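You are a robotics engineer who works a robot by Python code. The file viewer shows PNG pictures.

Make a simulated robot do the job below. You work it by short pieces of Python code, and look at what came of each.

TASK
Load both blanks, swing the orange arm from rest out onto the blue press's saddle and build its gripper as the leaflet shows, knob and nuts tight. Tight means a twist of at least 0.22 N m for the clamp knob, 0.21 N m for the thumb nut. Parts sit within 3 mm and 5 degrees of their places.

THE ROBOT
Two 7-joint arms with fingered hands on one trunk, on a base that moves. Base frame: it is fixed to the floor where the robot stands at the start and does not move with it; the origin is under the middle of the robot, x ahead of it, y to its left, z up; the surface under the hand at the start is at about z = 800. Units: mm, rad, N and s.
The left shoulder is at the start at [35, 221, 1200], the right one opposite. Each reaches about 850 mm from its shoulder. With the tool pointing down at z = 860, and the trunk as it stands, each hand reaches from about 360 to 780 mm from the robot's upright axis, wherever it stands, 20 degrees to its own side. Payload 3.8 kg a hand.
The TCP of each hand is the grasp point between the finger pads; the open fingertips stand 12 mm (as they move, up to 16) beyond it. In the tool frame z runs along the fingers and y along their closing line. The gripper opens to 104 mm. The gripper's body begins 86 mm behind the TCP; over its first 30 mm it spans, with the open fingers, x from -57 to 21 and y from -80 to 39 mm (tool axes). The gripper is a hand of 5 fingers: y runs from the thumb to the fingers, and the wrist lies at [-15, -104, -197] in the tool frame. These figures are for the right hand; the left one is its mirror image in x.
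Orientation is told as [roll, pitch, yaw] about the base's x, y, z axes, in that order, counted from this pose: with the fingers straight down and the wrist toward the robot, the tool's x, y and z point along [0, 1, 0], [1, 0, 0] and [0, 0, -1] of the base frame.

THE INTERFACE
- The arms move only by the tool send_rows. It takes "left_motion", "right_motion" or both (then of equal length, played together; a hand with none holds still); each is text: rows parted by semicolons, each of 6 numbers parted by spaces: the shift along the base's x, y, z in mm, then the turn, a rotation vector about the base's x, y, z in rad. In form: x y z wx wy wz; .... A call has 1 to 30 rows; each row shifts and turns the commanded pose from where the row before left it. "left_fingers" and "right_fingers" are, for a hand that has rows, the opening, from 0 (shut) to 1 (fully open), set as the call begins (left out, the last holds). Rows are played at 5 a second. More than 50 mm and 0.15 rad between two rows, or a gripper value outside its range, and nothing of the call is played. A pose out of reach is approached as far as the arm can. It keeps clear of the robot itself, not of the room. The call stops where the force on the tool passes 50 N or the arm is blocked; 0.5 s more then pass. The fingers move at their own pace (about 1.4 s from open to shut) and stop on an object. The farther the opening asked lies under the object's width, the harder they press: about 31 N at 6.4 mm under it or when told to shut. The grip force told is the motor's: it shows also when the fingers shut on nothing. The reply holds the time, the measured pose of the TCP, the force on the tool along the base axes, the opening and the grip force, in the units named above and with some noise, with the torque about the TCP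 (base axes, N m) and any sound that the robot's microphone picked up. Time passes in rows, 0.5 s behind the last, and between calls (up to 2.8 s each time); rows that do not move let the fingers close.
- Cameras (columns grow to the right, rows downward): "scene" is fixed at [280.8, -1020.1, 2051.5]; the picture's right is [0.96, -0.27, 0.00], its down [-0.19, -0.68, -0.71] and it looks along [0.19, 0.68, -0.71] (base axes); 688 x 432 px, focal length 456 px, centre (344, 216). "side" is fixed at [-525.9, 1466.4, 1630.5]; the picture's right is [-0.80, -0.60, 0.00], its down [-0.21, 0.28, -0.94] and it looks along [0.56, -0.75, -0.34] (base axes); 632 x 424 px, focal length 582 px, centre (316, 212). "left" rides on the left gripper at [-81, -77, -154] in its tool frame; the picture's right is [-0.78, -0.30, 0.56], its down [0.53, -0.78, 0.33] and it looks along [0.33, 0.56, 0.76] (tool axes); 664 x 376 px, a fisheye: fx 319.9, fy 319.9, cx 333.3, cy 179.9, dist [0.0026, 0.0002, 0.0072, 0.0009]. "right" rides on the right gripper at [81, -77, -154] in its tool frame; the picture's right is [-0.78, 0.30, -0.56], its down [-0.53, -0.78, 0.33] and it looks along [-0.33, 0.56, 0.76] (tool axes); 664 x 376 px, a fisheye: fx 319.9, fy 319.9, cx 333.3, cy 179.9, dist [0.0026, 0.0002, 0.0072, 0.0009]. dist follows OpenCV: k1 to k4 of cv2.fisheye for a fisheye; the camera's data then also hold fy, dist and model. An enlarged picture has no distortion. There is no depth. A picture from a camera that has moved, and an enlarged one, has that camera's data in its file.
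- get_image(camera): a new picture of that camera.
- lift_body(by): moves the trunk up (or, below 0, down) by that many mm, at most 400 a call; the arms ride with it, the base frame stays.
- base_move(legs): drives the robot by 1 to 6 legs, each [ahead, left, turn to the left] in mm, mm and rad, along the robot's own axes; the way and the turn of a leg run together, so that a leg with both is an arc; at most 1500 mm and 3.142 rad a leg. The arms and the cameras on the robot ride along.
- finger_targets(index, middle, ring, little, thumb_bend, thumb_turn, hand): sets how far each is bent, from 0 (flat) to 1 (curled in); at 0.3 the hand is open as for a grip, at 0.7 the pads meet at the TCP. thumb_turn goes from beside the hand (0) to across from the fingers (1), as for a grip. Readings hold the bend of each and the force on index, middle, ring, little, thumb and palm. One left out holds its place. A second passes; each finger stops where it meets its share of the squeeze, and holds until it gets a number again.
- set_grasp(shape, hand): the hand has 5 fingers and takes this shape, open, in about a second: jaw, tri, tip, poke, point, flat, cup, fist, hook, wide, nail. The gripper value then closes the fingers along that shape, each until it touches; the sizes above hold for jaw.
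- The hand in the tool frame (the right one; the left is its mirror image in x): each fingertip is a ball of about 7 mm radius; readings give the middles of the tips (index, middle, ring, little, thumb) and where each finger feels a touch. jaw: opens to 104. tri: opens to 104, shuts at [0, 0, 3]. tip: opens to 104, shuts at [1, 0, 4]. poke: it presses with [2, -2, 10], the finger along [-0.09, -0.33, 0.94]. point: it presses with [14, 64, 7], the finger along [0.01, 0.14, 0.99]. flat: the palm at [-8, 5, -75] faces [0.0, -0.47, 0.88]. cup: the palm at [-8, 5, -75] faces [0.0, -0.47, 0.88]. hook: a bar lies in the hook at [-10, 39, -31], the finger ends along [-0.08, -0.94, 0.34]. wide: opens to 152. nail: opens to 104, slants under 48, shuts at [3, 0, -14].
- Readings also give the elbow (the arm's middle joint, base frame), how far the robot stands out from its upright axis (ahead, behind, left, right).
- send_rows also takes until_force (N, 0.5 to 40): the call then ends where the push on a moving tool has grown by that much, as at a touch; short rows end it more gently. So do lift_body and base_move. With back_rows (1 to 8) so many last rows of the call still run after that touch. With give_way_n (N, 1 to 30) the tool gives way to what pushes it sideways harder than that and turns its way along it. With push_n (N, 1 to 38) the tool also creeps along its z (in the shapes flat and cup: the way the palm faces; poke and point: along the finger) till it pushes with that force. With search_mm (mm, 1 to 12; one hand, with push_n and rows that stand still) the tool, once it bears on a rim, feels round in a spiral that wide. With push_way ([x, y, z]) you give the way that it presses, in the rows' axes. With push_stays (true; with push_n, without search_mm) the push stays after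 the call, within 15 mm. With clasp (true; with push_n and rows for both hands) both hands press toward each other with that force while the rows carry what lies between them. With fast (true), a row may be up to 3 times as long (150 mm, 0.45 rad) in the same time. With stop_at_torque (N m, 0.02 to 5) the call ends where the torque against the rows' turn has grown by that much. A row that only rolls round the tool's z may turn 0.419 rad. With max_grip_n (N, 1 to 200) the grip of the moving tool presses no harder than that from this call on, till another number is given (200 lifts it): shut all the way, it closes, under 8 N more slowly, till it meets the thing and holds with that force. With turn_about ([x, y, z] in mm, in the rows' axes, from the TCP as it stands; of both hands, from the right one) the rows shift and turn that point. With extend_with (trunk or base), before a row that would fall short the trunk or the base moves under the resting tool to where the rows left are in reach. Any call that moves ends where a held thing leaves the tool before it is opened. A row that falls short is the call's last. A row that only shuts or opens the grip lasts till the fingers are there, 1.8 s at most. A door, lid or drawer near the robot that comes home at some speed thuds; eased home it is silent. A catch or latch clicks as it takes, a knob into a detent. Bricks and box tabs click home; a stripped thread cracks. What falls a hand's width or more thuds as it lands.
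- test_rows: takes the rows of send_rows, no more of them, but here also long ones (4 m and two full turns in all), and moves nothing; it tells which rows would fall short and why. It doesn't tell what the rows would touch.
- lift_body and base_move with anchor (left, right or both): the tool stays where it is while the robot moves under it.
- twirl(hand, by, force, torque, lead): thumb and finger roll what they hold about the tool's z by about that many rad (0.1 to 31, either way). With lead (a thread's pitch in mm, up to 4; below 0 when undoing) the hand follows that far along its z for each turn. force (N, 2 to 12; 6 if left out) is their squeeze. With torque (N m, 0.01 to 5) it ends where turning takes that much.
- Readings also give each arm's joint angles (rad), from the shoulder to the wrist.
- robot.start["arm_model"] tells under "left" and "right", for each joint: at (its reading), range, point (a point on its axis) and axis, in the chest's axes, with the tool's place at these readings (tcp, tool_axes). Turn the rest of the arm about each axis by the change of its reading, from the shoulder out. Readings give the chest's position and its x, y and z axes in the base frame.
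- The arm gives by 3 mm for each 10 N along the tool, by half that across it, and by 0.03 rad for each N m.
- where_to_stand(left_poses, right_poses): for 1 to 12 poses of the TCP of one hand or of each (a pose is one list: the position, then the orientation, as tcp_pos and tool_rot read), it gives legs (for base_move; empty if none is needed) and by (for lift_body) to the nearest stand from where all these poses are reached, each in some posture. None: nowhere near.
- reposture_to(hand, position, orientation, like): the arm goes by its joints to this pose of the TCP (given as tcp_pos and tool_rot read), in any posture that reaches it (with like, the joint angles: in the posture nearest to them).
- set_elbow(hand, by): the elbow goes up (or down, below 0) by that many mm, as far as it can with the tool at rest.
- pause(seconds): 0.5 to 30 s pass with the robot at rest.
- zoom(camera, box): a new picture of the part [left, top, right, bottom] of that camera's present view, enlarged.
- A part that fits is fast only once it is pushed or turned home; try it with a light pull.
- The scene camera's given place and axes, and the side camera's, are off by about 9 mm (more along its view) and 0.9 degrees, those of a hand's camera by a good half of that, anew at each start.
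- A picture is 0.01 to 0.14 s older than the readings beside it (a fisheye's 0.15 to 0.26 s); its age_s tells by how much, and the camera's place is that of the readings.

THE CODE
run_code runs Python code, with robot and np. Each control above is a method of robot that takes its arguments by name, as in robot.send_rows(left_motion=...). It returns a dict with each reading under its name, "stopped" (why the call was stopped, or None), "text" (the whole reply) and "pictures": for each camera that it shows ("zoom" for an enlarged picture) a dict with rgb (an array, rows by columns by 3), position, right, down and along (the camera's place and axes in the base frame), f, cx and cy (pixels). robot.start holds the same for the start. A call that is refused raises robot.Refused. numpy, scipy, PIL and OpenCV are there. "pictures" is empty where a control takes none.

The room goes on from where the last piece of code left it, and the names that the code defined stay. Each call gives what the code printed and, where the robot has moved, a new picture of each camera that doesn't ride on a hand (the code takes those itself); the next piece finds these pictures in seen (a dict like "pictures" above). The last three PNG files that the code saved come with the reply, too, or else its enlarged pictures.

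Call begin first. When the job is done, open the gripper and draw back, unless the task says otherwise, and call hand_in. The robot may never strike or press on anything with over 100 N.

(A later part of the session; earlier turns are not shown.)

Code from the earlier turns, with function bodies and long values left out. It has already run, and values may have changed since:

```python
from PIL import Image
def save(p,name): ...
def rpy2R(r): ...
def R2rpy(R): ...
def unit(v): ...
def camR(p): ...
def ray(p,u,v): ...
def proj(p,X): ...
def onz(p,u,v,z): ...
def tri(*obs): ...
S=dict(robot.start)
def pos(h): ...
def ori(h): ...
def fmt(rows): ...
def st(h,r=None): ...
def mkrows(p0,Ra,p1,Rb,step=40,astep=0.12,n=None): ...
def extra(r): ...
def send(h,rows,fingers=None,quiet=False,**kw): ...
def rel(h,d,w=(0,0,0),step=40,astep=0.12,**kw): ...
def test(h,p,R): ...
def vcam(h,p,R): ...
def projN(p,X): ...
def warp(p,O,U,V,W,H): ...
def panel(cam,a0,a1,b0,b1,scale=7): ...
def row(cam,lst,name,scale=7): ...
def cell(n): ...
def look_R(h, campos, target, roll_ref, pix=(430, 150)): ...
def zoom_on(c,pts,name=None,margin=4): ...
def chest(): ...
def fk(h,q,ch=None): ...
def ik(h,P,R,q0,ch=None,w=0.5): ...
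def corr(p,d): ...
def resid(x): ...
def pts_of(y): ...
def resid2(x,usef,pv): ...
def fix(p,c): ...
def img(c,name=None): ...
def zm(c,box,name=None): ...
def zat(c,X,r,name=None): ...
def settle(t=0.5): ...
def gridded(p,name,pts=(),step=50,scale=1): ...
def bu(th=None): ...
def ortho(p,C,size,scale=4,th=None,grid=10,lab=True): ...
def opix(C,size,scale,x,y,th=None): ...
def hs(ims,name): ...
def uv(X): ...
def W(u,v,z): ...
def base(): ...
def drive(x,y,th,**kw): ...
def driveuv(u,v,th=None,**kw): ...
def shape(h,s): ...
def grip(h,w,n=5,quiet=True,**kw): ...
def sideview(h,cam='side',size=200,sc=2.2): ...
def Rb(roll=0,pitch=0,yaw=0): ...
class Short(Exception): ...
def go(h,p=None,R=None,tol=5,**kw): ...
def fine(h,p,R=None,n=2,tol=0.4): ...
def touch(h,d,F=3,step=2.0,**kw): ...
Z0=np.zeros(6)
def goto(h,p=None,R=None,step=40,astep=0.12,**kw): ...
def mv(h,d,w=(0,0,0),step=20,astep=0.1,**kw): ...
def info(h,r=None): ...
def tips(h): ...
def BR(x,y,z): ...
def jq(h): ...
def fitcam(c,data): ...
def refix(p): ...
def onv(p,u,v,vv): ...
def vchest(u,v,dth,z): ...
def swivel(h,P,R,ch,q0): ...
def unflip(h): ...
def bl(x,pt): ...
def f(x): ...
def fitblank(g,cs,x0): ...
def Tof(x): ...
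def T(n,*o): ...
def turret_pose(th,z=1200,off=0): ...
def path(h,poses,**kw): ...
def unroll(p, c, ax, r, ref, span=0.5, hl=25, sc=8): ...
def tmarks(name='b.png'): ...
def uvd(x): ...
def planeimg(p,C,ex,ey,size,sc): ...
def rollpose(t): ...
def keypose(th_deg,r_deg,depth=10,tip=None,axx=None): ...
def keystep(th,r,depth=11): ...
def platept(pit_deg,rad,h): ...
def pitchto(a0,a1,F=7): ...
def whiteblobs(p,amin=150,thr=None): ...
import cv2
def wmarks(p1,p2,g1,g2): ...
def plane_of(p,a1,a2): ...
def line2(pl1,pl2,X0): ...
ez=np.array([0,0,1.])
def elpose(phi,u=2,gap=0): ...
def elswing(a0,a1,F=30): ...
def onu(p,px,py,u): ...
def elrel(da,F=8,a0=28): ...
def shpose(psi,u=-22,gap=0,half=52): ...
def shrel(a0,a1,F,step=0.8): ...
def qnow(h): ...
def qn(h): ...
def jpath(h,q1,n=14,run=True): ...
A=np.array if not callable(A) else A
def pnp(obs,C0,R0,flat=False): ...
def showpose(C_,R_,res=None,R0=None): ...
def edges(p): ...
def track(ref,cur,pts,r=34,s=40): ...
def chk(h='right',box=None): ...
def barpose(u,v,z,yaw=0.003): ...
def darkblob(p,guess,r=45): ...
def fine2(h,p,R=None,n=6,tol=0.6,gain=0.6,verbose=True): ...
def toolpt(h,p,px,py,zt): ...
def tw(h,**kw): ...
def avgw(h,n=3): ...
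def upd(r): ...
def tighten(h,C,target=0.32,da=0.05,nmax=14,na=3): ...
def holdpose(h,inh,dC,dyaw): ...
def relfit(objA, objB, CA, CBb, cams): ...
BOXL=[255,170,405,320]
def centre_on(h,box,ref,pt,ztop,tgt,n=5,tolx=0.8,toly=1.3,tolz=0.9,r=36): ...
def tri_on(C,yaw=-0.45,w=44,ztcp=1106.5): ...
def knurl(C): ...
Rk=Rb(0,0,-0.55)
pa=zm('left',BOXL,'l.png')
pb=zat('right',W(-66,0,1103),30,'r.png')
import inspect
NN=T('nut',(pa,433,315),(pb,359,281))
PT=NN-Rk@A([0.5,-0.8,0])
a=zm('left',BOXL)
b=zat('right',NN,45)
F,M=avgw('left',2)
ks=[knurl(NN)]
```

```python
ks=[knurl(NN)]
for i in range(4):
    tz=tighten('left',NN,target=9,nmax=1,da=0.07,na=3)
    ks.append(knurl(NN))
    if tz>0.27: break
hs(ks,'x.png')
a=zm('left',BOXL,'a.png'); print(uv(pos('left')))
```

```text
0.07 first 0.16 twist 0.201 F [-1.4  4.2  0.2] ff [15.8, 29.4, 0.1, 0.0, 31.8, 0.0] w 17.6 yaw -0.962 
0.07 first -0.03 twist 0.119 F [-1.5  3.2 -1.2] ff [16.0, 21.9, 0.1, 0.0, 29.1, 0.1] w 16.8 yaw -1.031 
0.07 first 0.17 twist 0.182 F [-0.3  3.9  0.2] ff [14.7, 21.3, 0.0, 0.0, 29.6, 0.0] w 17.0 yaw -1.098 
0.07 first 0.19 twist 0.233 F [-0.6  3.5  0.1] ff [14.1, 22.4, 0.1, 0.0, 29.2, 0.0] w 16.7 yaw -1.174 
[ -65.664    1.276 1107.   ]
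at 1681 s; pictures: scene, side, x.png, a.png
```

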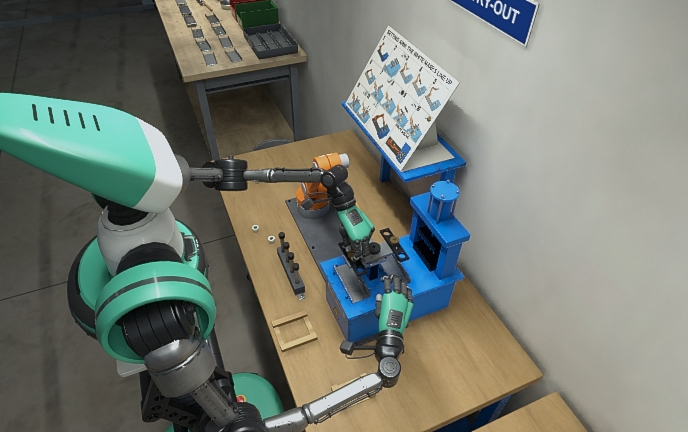

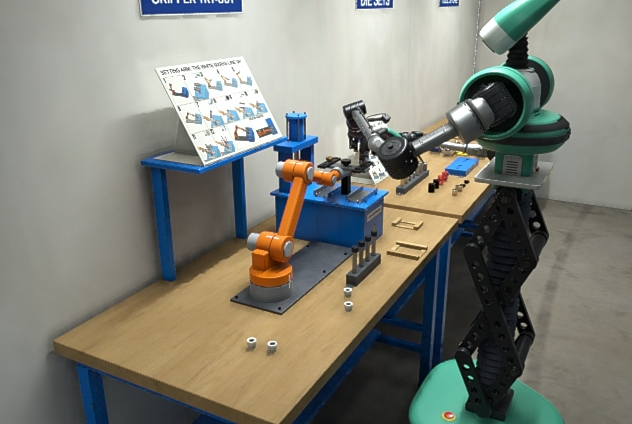

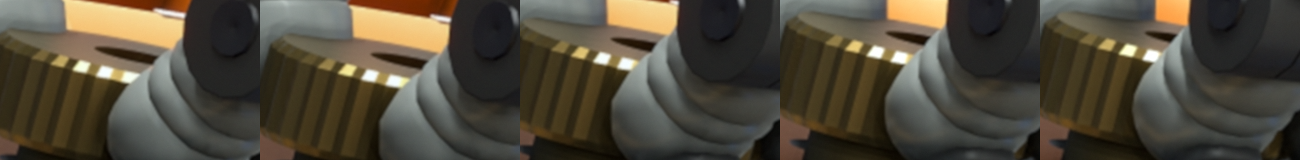

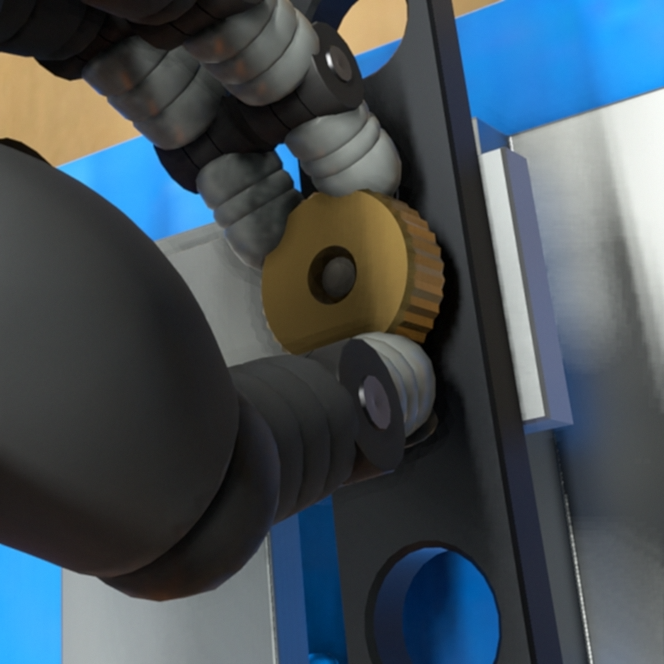

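```python
for i in range(4):
    tz=tighten('left',NN,target=9,nmax=1,da=0.07,na=3)
    if tz>0.28: break
a=zm('left',BOXL,'a.png'); print(uv(pos('left')))
```

```text
0.07 first 0.24 twist 0.246 F [-0.2  3.4  0.2] ff [13.6, 22.1, 0.0, 0.0, 29.0, 0.1] w 16.6 yaw -1.241 
0.07 first 0.24 twist 0.268 F [-1.4  3.5  0. ] ff [14.6, 24.0, 0.0, 0.1, 31.1, 0.1] w 16.8 yaw -1.308 
0.07 first 0.26 twist 0.291 F [-1.5  4.9  0.8] ff [14.4, 23.3, 0.0, 0.1, 31.8, 0.0] w 16.6 yaw -1.38 
[ -65.07     1.192 1107.   ]
at 1687 s; pictures: scene, side, a.png
```

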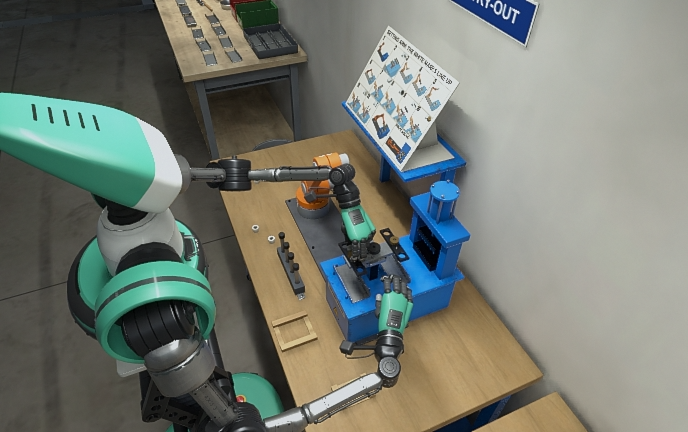

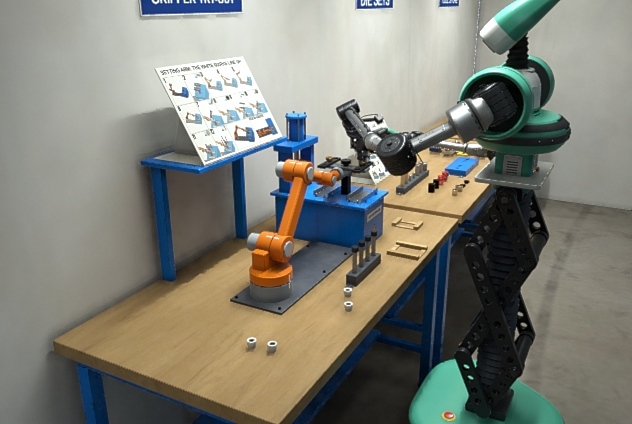

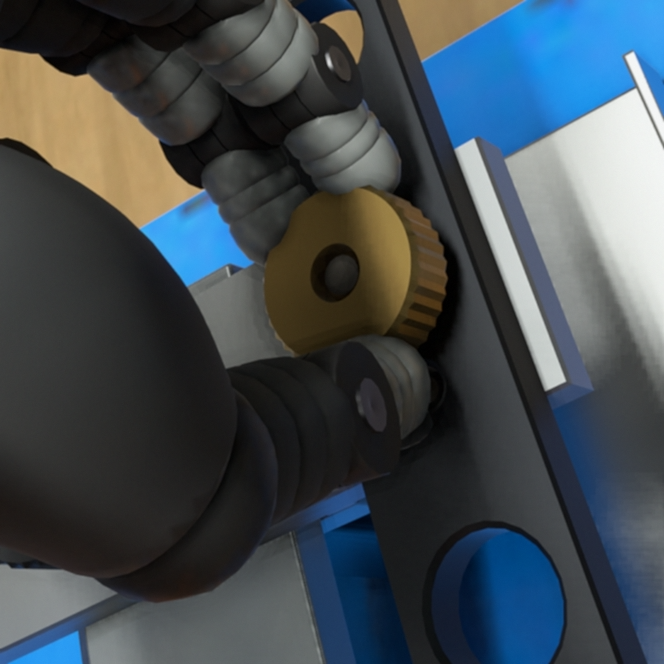

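```python
tz=tighten('left',NN,target=9,nmax=1,da=0.06,na=4)
grip('left',42,n=6,max_grip_n=6)
print(avgw('left',3),S['left_finger forces'])
go('left',pos('left')+40*ez,step=8)
go('left',W(-100,20,1190),Rb(0,0,-0.3),step=20)
settle(0.5)
a=img('left','a.png'); b=zat('right',W(0,0,1070),130,'b.png')
```

```text
0.06 first 0.28 twist 0.294 F [-0.1  4.9  0.6] ff [13.3, 22.2, 0.1, 0.0, 31.5, 0.1] w 16.4 yaw -1.435 
(array([-0.167, -0.267,  0.467]), array([ 0.003, -0.003,  0.003])) [0.0, 0.0, 0.1, 0.0, 0.0, 0.0]
left uv [ -64.8   -2.6 1146.3] err [ 0.  -1.6  0.3] rpy [ 0.003  0.005 -1.448] F [-0.5  0.8 -0.3] w 41.4  
left uv [-100.2   22.  1192.5] err [-0.5  1.9  2.5] rpy [-0.003 -0.007 -0.158] F [-0.7 -0.4 -0.1] w 41.4
at 1699 s; pictures: scene, side, a.png, b.png
```

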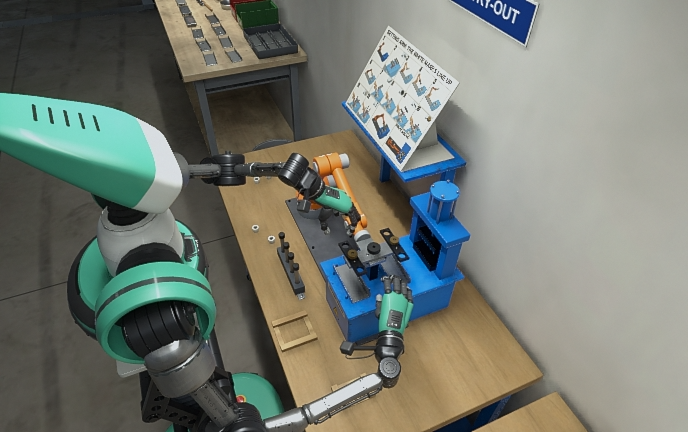

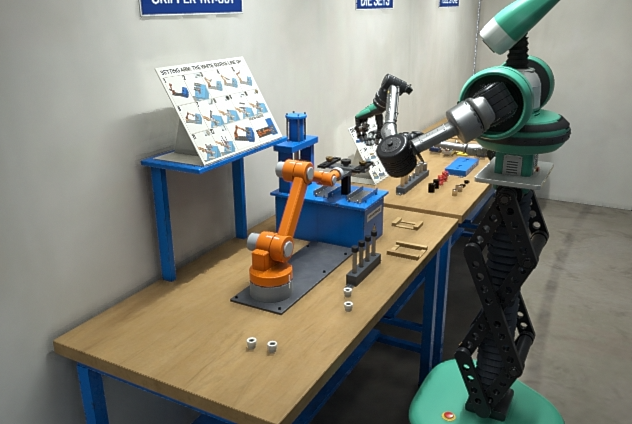

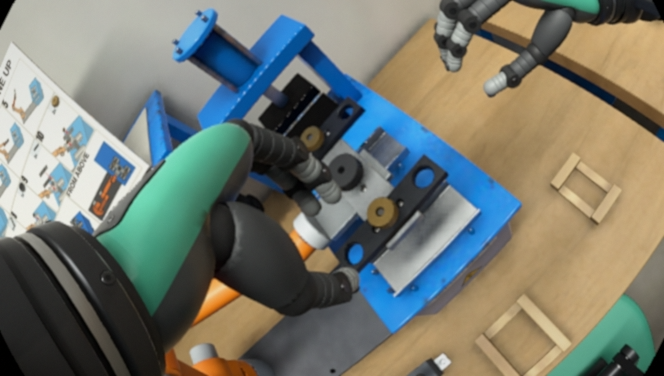

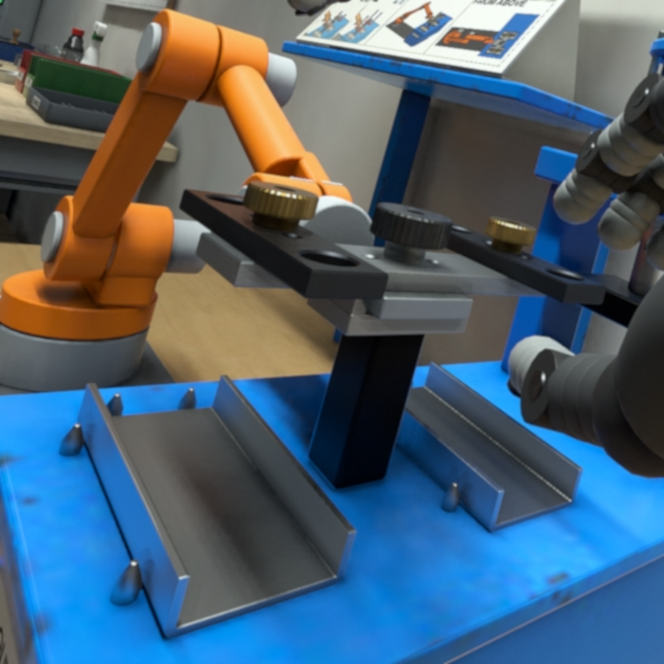

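```python
a=zm('scene',[345,85,435,175],'a.png')
b=zm('side',[335,225,395,315],'b.png')
c=zm('side',[200,100,290,170],'c.png')
import os
print([f for f in os.listdir('.') if f.endswith('png')][:60])
```

```text
['r.png', 'l2.png', 'a.png', 'c.png', 's.png', 'l0.png', 'l.png', 'k.png', 'r2.png', 'q.png', 'x.png', 'b.png']
at 1699 s; pictures: a.png, b.png, c.png
```

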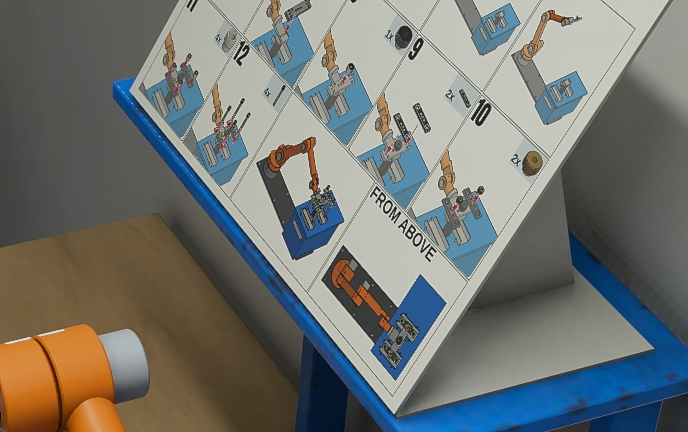

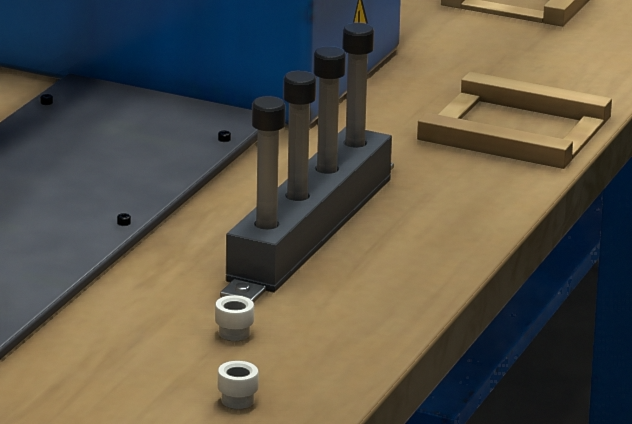

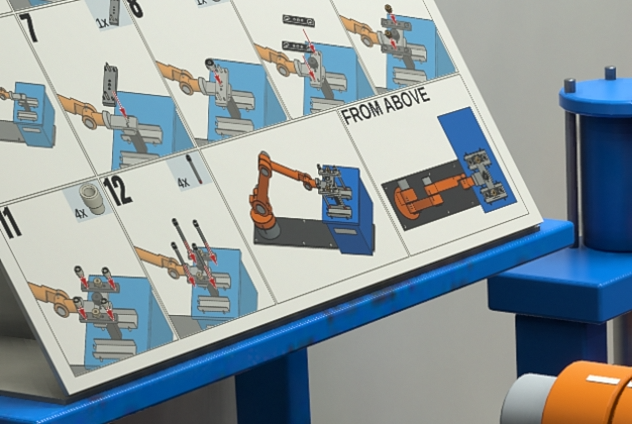

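```python
go('left',W(-190,80,1195),Rb(0,0,-0.2),step=35)
shape('left','tip'); grip('left',40,n=4,max_grip_n=6); tips('left')
go('left',W(-215,410,1080),Rb(0,0,0),step=40)
go('left',W(-210,410,900),Rb(0,0,0),step=30)
settle(0.7)
p1=zm('left',[230,120,470,360],'a.png')
info()
```

```text
left uv [-191.3   77.9 1193.9] err [-1.  -2.3 -1.1] rpy [ 0.003  0.005 -0.06 ] F [-0.2  0.3 -0.2] w 41.4  
  tips [[-0.1, 27.6, 4.3], [9.3, -4.5, -47.1], [24.8, -7.3, -55.3], [35.8, -8.9, -62.3], [0.0, -28.1, 3.3]] touch None
left uv [-193.   183.2 1156. ] err [  53.4 -221.5   76. ] rpy [0.    0.008 0.004] F [-0.9  0.6 -0.1] w 41.5 left hand out of reach, approached as far as the arm can: row 2 (row 2: joint 4 at its end (1 is at the shoulder); short by 41.0 mm and 0.017 rad) 
Traceback (most recent call last):
  File "code265", line 3, in <module>
    go('left',W(-215,410,1080),Rb(0,0,0),step=40)
    ~~^^^^^^^^^^^^^^^^^^^^^^^^^^^^^^^^^^^^^^^^^^^
  File "code43", line 11, in go
    if (r['stopped'] and 'until_force' not in kw) or (not r['stopped'] and (e>=tol or a>=0.04)): raise Short('not reached')
                                                                                                 ^^^^^^^^^^^^^^^^^^^^^^^^^^
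Short: not reached
at 1707 s; pictures: scene, side
```

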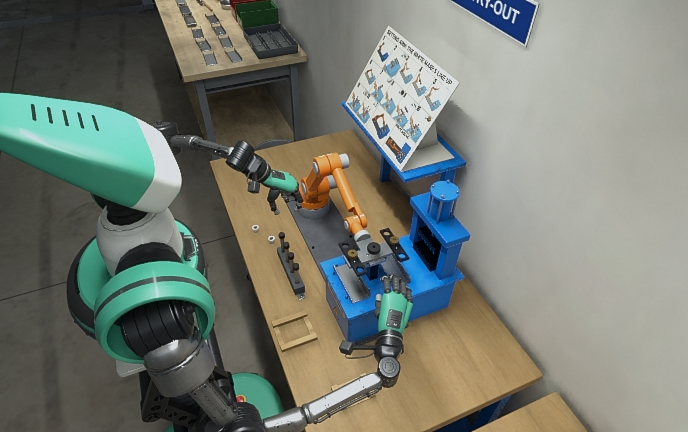

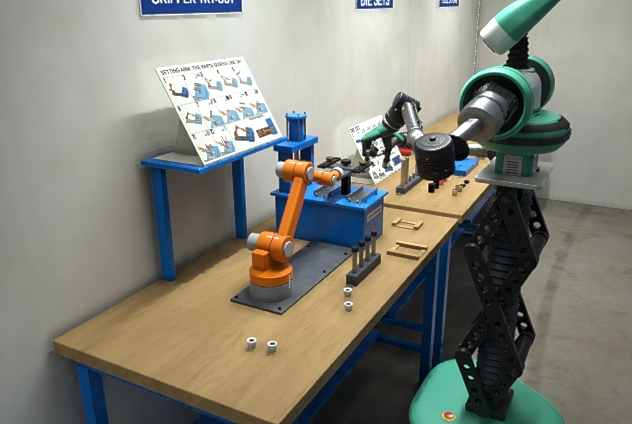

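```python
go('left',W(-185,185,1040),Rb(0,0,0),step=35)
go('left',W(-205,410,1010),Rb(0,0,0),step=40)
go('left',W(-210,412,900),Rb(0,0,0),step=30)
settle(0.7)
p1=zm('left',[230,120,470,360],'a.png')
info()
```

```text
left uv [-186.5  183.  1037.9] err [-1.2 -2.2 -2.1] rpy [0.005 0.008 0.136] F [ 0.1 -0.6 -1.1] w 41.9  
left uv [-200.7  409.5 1012. ] err [4.3 0.1 2. ] rpy [0.    0.    0.143] F [ 0.4 -0.9 -0.2] w 41.9  
left uv [-213.4  411.6  899.1] err [-3.3 -0.9 -0.9] rpy [0.    0.    0.143] F [-0.7 -0.2  0. ] w 41.9  
Traceback (most recent call last):
  File "code266", line 6, in <module>
    info()
    ~~~~^^
TypeError: info() missing 1 required positional argument: 'h'
at 1712 s; pictures: scene, side, a.png
```

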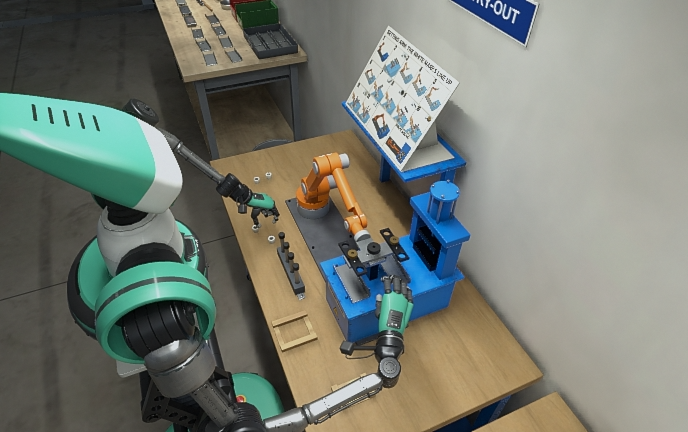

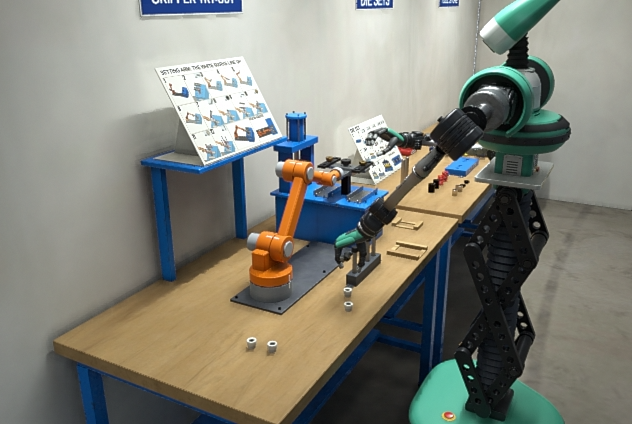

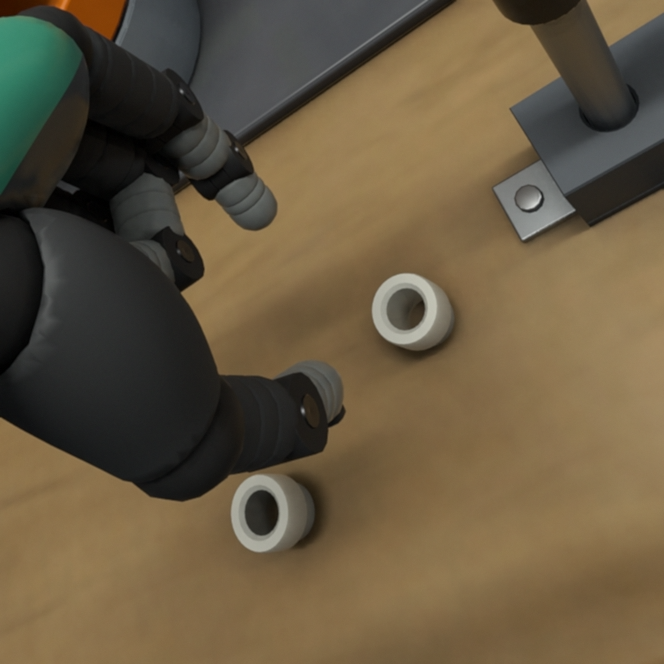

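```python
print(uv(onz(p1,405,310,822)),uv(onz(p1,261,513,822)))
go('left',W(-160,440,865),Rb(0,0,0),step=20); settle(0.7)
p2=zm('left',[230,136,470,376],'a.png')
s1=zat('side',W(-225,445,815),60,'b.png')
```

```text
[-206.549  407.793  822.   ] [-245.423  484.731  822.   ]
left uv [-158.8  440.3  865.1] err [1.1 0.4 0.1] rpy [-0.007 -0.005  0.132] F [ 0.  -1.   0.4] w 41.9
at 1714 s; pictures: scene, side, a.png, b.png
```

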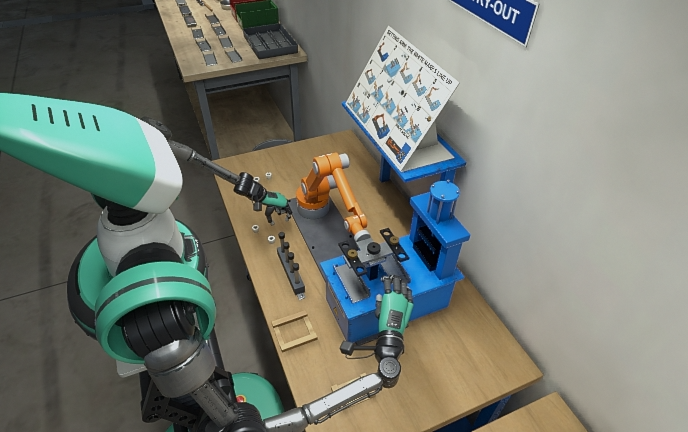

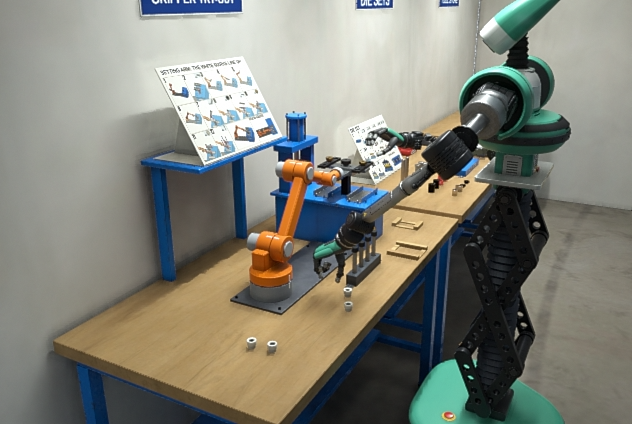

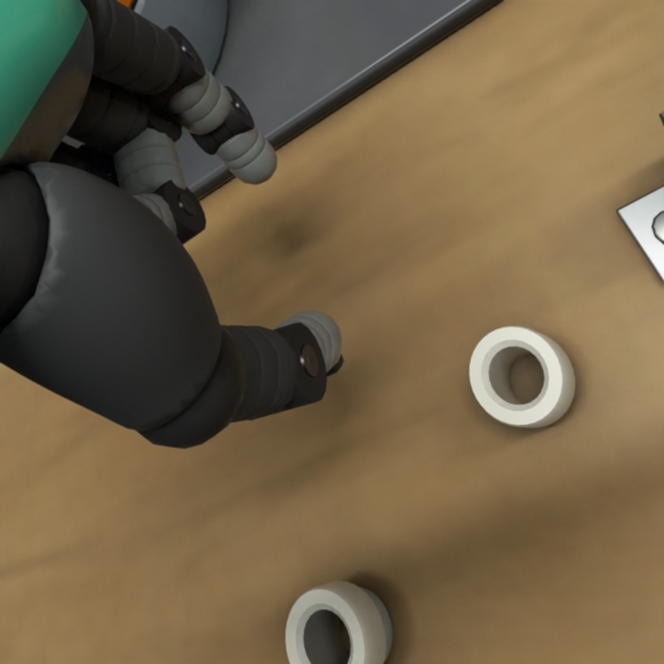

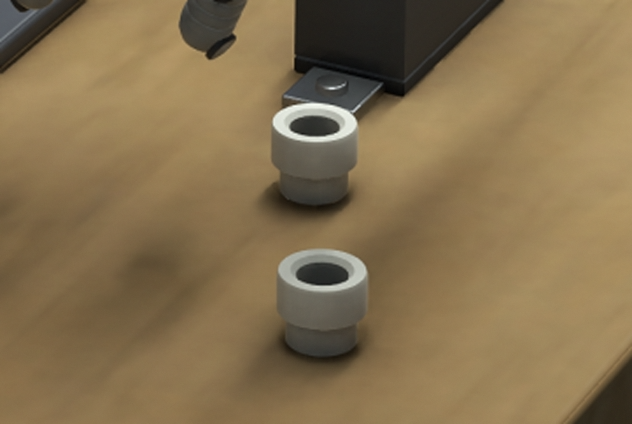

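```python
B1=T('b1',(p1,405,310),(p2,516,376))
for q in [(470,372),(563,380),(513,326),(520,426)]:
    X=onz(p2,*q,B1[2]); print(q,uv(X).round(1),np.linalg.norm(X-B1).round(1))
RP=Rb(0,0,0)
go('left',W(-200,412,865),RP,step=20)
PB=B1-RP@A([0,-1.0,0]); PB[2]=822.7-1.0
go('left',PB+25*ez,RP,step=10); fine2('left',PB+25*ez,RP); settle(0.7)
p3=zm('left',BOXL,'a.png'); print(proj(p3,B1))
```

```text
b1 [-206.7  406.9  822.9] [0.6, 0.6]
(470, 372) [-200.8  417.2  822.9] 11.8
(563, 380) [-211.9  396.1  822.9] 12.0
(513, 326) [-195.1  401.2  822.9] 12.9
(520, 426) [-217.4  411.1  822.9] 11.4
left uv [-199.8  412.   865.7] err [0.2 0.  0.7] rpy [-0.001  0.003  0.143] F [ 0.4 -0.3 -0.2] w 41.9  
left uv [-205.9  407.8  848.1] err [-0.3  0.9  1.4] rpy [0.    0.003 0.143] F [ 0.  -0.7  1. ] w 41.9  
left fine2 3 uv [-205.8  407.3  846.6] err [-0.1  0.4 -0.1] [-0.     0.003  0.003]
[413.283 309.443]
at 1719 s; pictures: scene, side, a.png
```

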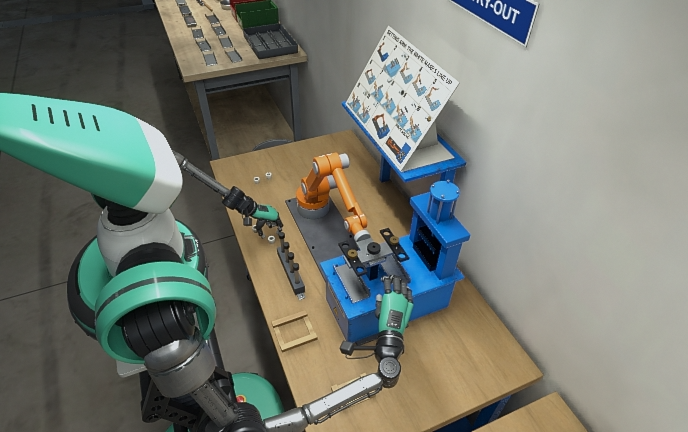

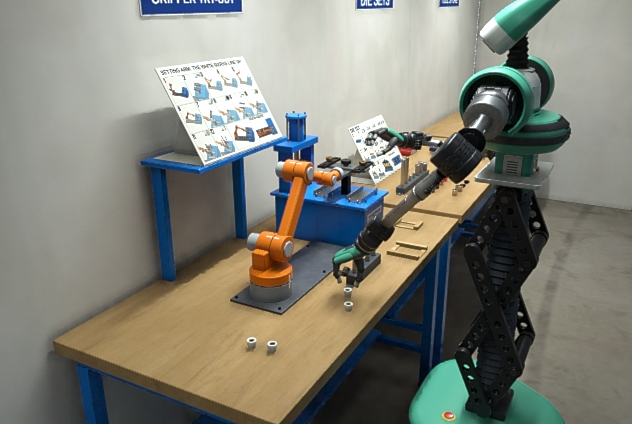

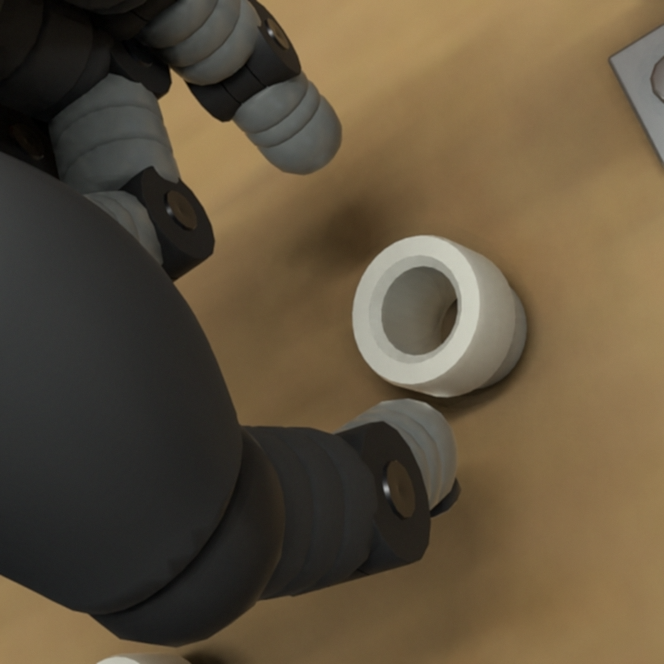

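```python
from scipy.ndimage import map_coordinates, gaussian_filter
def projN(p,X):
    d=X-p['position']; z=d@p['along']
    return np.stack([p['cx']+p['f']*(d@p['right'])/z,p['cy']+p['f']*(d@p['down'])/z],-1)
print(projN(p3,B1[None]),proj(p3,B1))
def fitcirc(p,X0,rs,span=3.0,st=0.25,dr=0.35,draw=None):
    g=gaussian_filter(p['rgb'].astype(float),(1,1,0))
    th=np.linspace(0,2*np.pi,72,endpoint=False); U=np.stack([np.cos(th),np.sin(th),0*th],-1)
    o=np.arange(-span,span+1e-6,st); D=np.stack(np.meshgrid(o,o,[0.],indexing='ij'),-1).reshape(-1,3)
    sc=np.zeros(len(D))
    for r in rs:
        a=projN(p,X0+D[:,None]+U*(r-dr)); b=projN(p,X0+D[:,None]+U*(r+dr)); s=0
        for c in range(3):
            s=s+np.abs(map_coordinates(g[...,c],[a[...,1],a[...,0]],order=1,mode='nearest')-map_coordinates(g[...,c],[b[...,1],b[...,0]],order=1,mode='nearest'))
        sc+=np.sqrt(s).mean(1)
    k=sc.argmax(); X=X0+D[k]
    if draw is not None:
        for r in rs:
            for q in projN(p,X+U*r): cv2.circle(draw,(int(round(q[0])),int(round(q[1]))),1,(255,0,0),-1)
    return X,sc[k]/len(rs)
Bt=B1.copy(); Bt[2]=822.7
for r in [7,7.5,8,8.5,9,11,11.5,12,12.5]:
    X,s=fitcirc(p3,Bt,[r]); print(r,uv(X).round(1),round(s,2))
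im=p3['rgb'].copy(); X,s=fitcirc(p3,Bt,[8.5,11.7],draw=im); Image.fromarray(im).save('b.png'); print(uv(X))
PB=X-RP@A([0,-1.0,0]); PB[2]=822.0
touch('left',PB-pos('left'),F=3,step=3); fine2('left',PB,RP); settle(0.5)
p4=zm('left',BOXL); X,s=fitcirc(p4,X,[8.5,11.7]); print('in tool',ori('left').T@(X-pos('left')),s)
save(p4,'a.png')
```

```text
[[413.283 309.443]] [413.283 309.443]
7 [-207.   406.2  822.7] 13.46
7.5 [-207.3  406.   822.7] 10.88
8 [-206.   406.1  822.7] 9.2
8.5 [-206.2  407.1  822.7] 8.73
9 [-209.4  405.8  822.7] 7.29
11 [-207.1  407.7  822.7] 6.82
11.5 [-206.4  407.1  822.7] 9.01
12 [-206.4  406.9  822.7] 14.17
12.5 [-206.8  406.4  822.7] 10.61
[-206.436  406.896  822.7  ]
left touch uv [-205.8  407.2  821.2] F [ 0.  -0.2  0.1] M [-0.01 -0.01  0.  ] ff [0.0, 0.1, 0.1, 0.0, 0.0, 0.0] None 
left fine2 5 uv [-206.4  406.9  821.8] err [-1.  -0.  -0.2] [-0.002  0.001  0.002]
in tool [ 1.688  0.245 -0.904] 8.898871978442745
at 1726 s; pictures: scene, side, b.png, a.png
```

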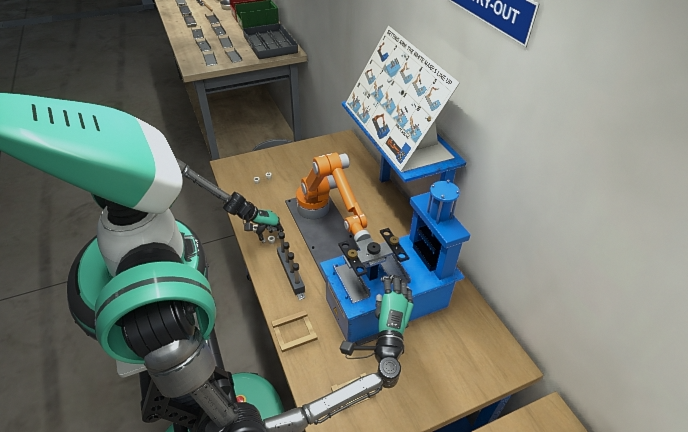

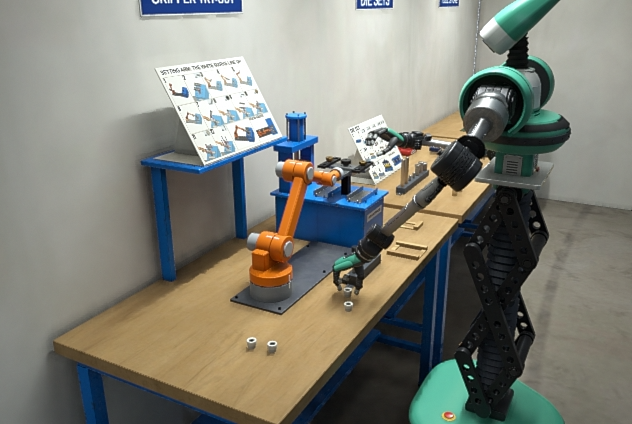

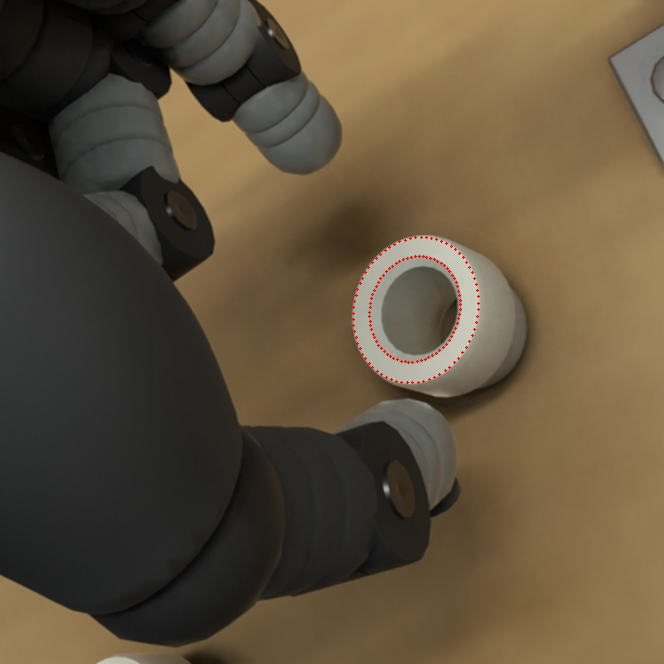

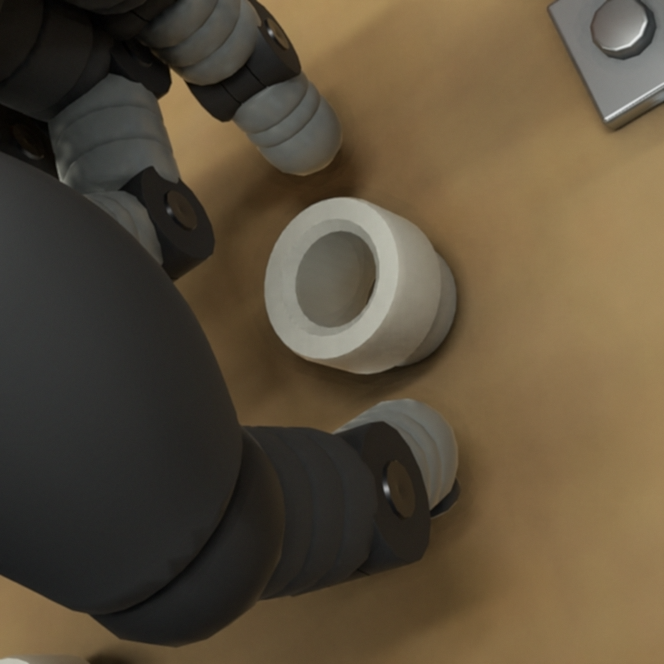

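```python
def centre_circ(h,X,rs,tgt,box=BOXL,n=5,tol=(0.6,1.2,0.8),span=3.0):
    for it in range(n):
        settle(0.5); p=zm(h,box); X,s=fitcirc(p,X,rs,span=span); e=ori(h).T@(X-pos(h))-A(tgt)
        print('  centre',it,uv(X).round(1),round(s,1),e.round(2))
        if all(np.abs(e)<A(tol)): break
        if it<n-1: send(h,[np.r_[ori(h)@e*0.75,0,0,0],Z0,Z0],quiet=True)
    return p,X
RB_=[12.0,8.6]
p,X=centre_circ('left',X,RB_,(0,-1.0,-0.7))
im=p['rgb'].copy(); fitcirc(p,X,RB_,draw=im); Image.fromarray(im).save('b.png')
grip('left',0,n=12,max_grip_n=6); settle(0.5)
print(S['left_width'],S['left_finger forces'],S['left_force']); tips('left')
p5=zm('left',BOXL,'a.png'); X,s=fitcirc(p5,X,RB_); print('in tool',ori('left').T@(X-pos('left')),s)
```

```text
centre 0 [-206.   408.3  822.7] 10.4 [ 1.65  1.49 -0.2 ]
  centre 1 [-205.3  407.5  822.7] 10.7 [-1.09 -0.16 -1.  ]
  centre 2 [-205.   406.2  822.7] 10.9 [-1.25  0.62  0.3 ]
  centre 3 [-206.   407.9  822.7] 10.8 [ 1.07 -0.81  0.1 ]
  centre 4 [-206.2  408.6  822.7] 10.7 [2.72 0.79 0.69]
20.1 [5.5, 0.0, 0.0, 0.0, 5.4, 0.0] [0.2, 1.0, 0.4]
  tips [[-0.1, 17.0, 4.2], [7.5, -2.4, -58.8], [24.5, -4.5, -66.0], [37.1, -5.2, -69.9], [0.4, -18.1, 3.2]] touch [[-0.4, 11.9, 4.4], None, None, None, [-0.2, -13.5, 2.4]]
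in tool [3.204 0.614 0.193] 9.43168905333802
at 1735 s; pictures: scene, side, b.png, a.png
```

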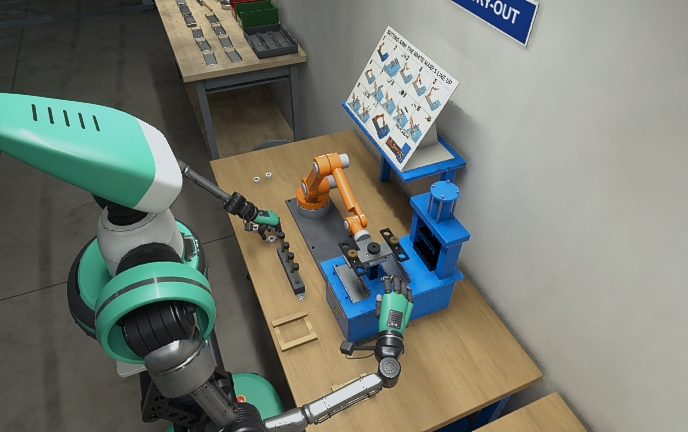

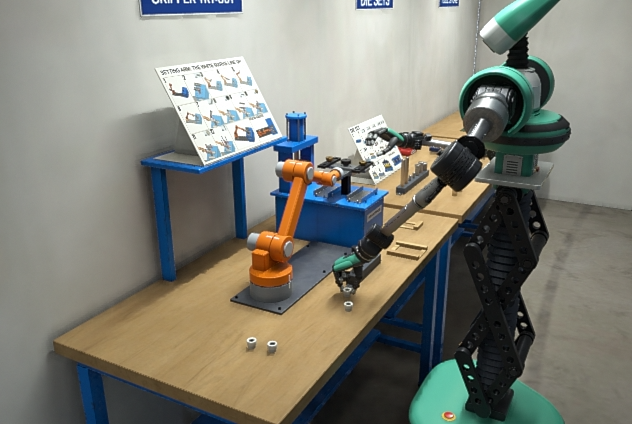

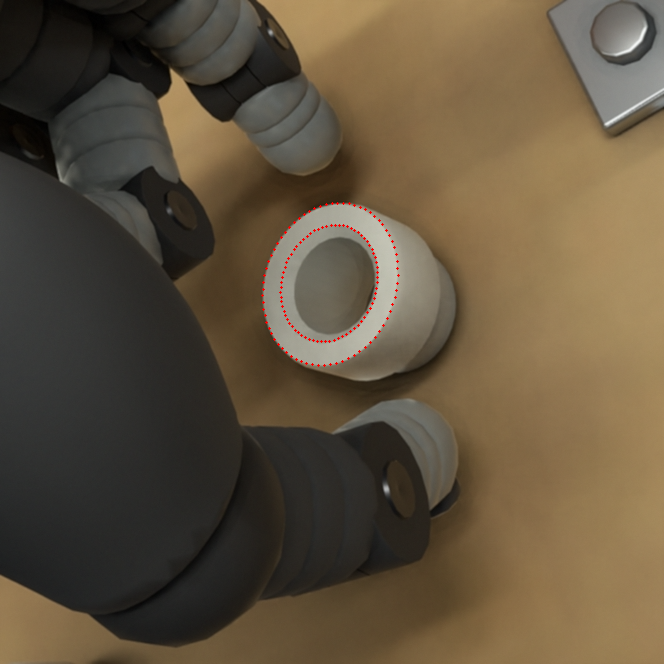

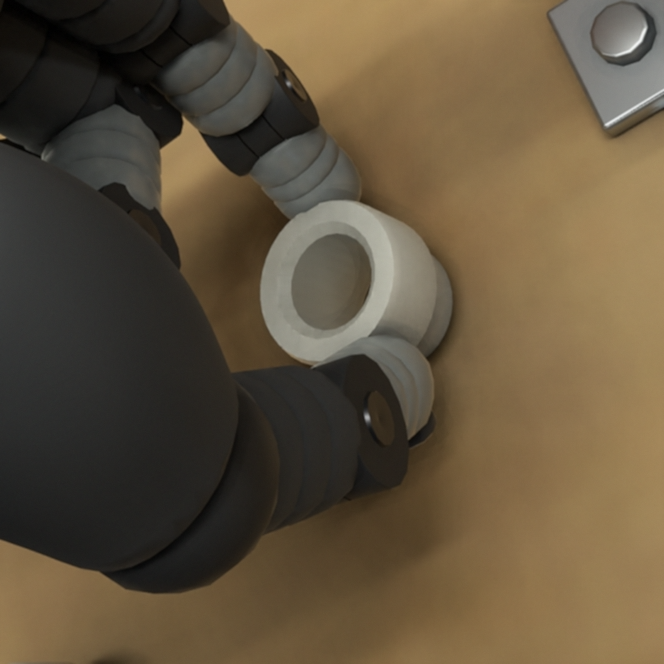

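```python
REF=p5; HP=[(335,283),(290,240)]
go('left',pos('left')+25*ez,step=5); settle(0.5)
c,e=chk('left',BOXL); save(c,'a.png'); tips('left')
s1=zat('side',pos('left'),45,'b.png')
```

```text
left uv [-204.   406.9  847.5] err [ 1.8  1.4 -0.4] rpy [0.    0.001 0.142] F [-0.7  0.   0.1] w 20.0  
   shift [(0, 0, 0.99), (1, 0, 0.75)] ff [5.4, 0.0, 0.0, 0.0, 5.4, 0.0] w 20.0
  tips [[-0.1, 17.0, 4.2], [7.5, -2.4, -58.8], [24.5, -4.5, -66.0], [37.1, -5.2, -69.9], [0.4, -18.1, 3.2]] touch [[0.4, 12.3, 3.3], None, None, None, [-0.1, -12.7, 2.9]]
at 1737 s; pictures: scene, side, a.png, b.png
```

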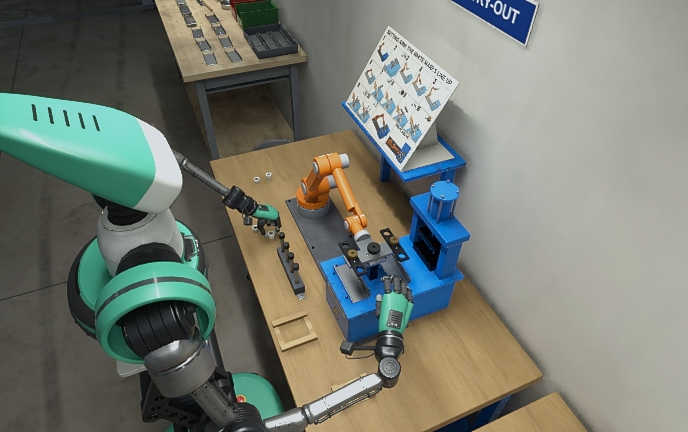

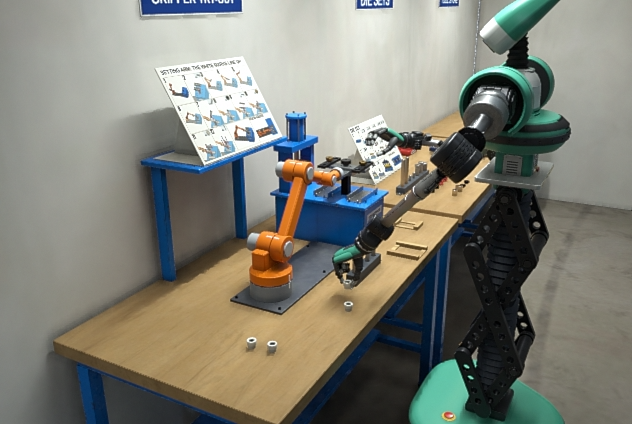

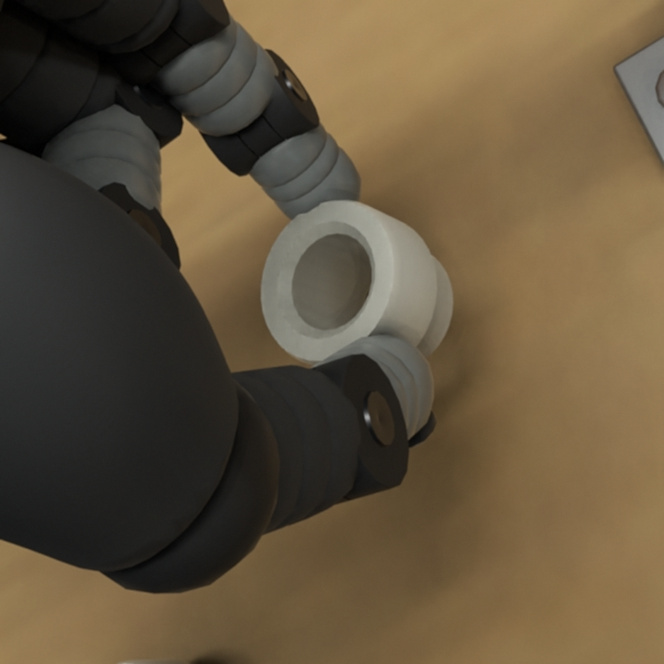

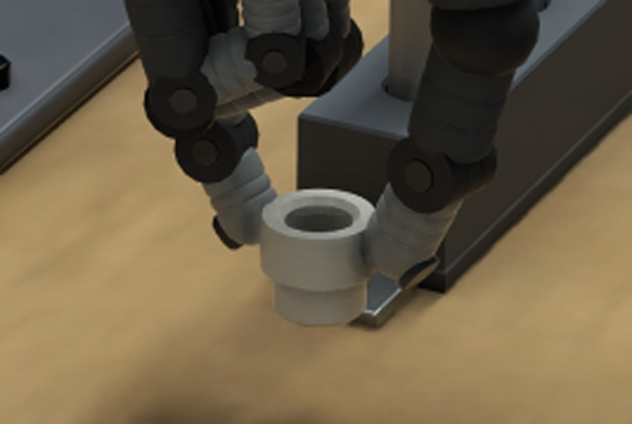

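```python
def carry_up(h='left'):
    p=uv(pos(h))
    go(h,W(p[0],p[1],1000),RP,step=12)
    go(h,W(-180,185,1045),RP,step=14)
    go(h,W(-150,110,1140),RP,step=12)
carry_up(); settle(0.5); c,e=chk('left',BOXL)
RH=Rb(0,0,-0.15)
go('left',W(-60,40,1150),RH,step=12)
go('left',W(65.8,48,1135),RH,step=12); settle(0.7)
c,e=chk('left',BOXL); save(c,'a.png')
b=zat('right',W(65.8,48,1105),50,'b.png')
```

```text
left uv [-205.1  407.  1000.1] err [-1.2  0.   0.1] rpy [-0.002  0.001  0.142] F [ 0.1 -0.1 -0.3] w 20.0  
left uv [-178.3  186.  1044. ] err [ 1.6  1.2 -1. ] rpy [ 0.007 -0.002  0.135] F [ 0.7  0.  -0.1] w 22.1  
left uv [-150.8  109.4 1139.4] err [-0.7 -0.7 -0.6] rpy [0.    0.002 0.143] F [-0.2 -0.6 -0.5] w 22.6  
   shift [(-2, 1, 0.93), (0, 0, 0.7)] ff [2.7, 0.1, 0.0, 0.0, 2.6, 0.0] w 22.6
left uv [ -61.4   38.9 1151. ] err [-1.2 -1.2  1. ] rpy [ 0.002  0.    -0.008] F [-0.5 -0.4 -0.3] w 22.6  
left uv [  67.2   48.6 1134.4] err [ 1.3  0.8 -0.6] rpy [-0.001  0.002 -0.014] F [ 1.   0.4 -0.6] w 22.6  
   shift [(-3, 1, 0.92), (-1, 0, 0.92)] ff [2.7, 0.0, 0.0, 0.0, 2.7, 0.0] w 22.6
at 1754 s; pictures: scene, side, a.png, b.png
```

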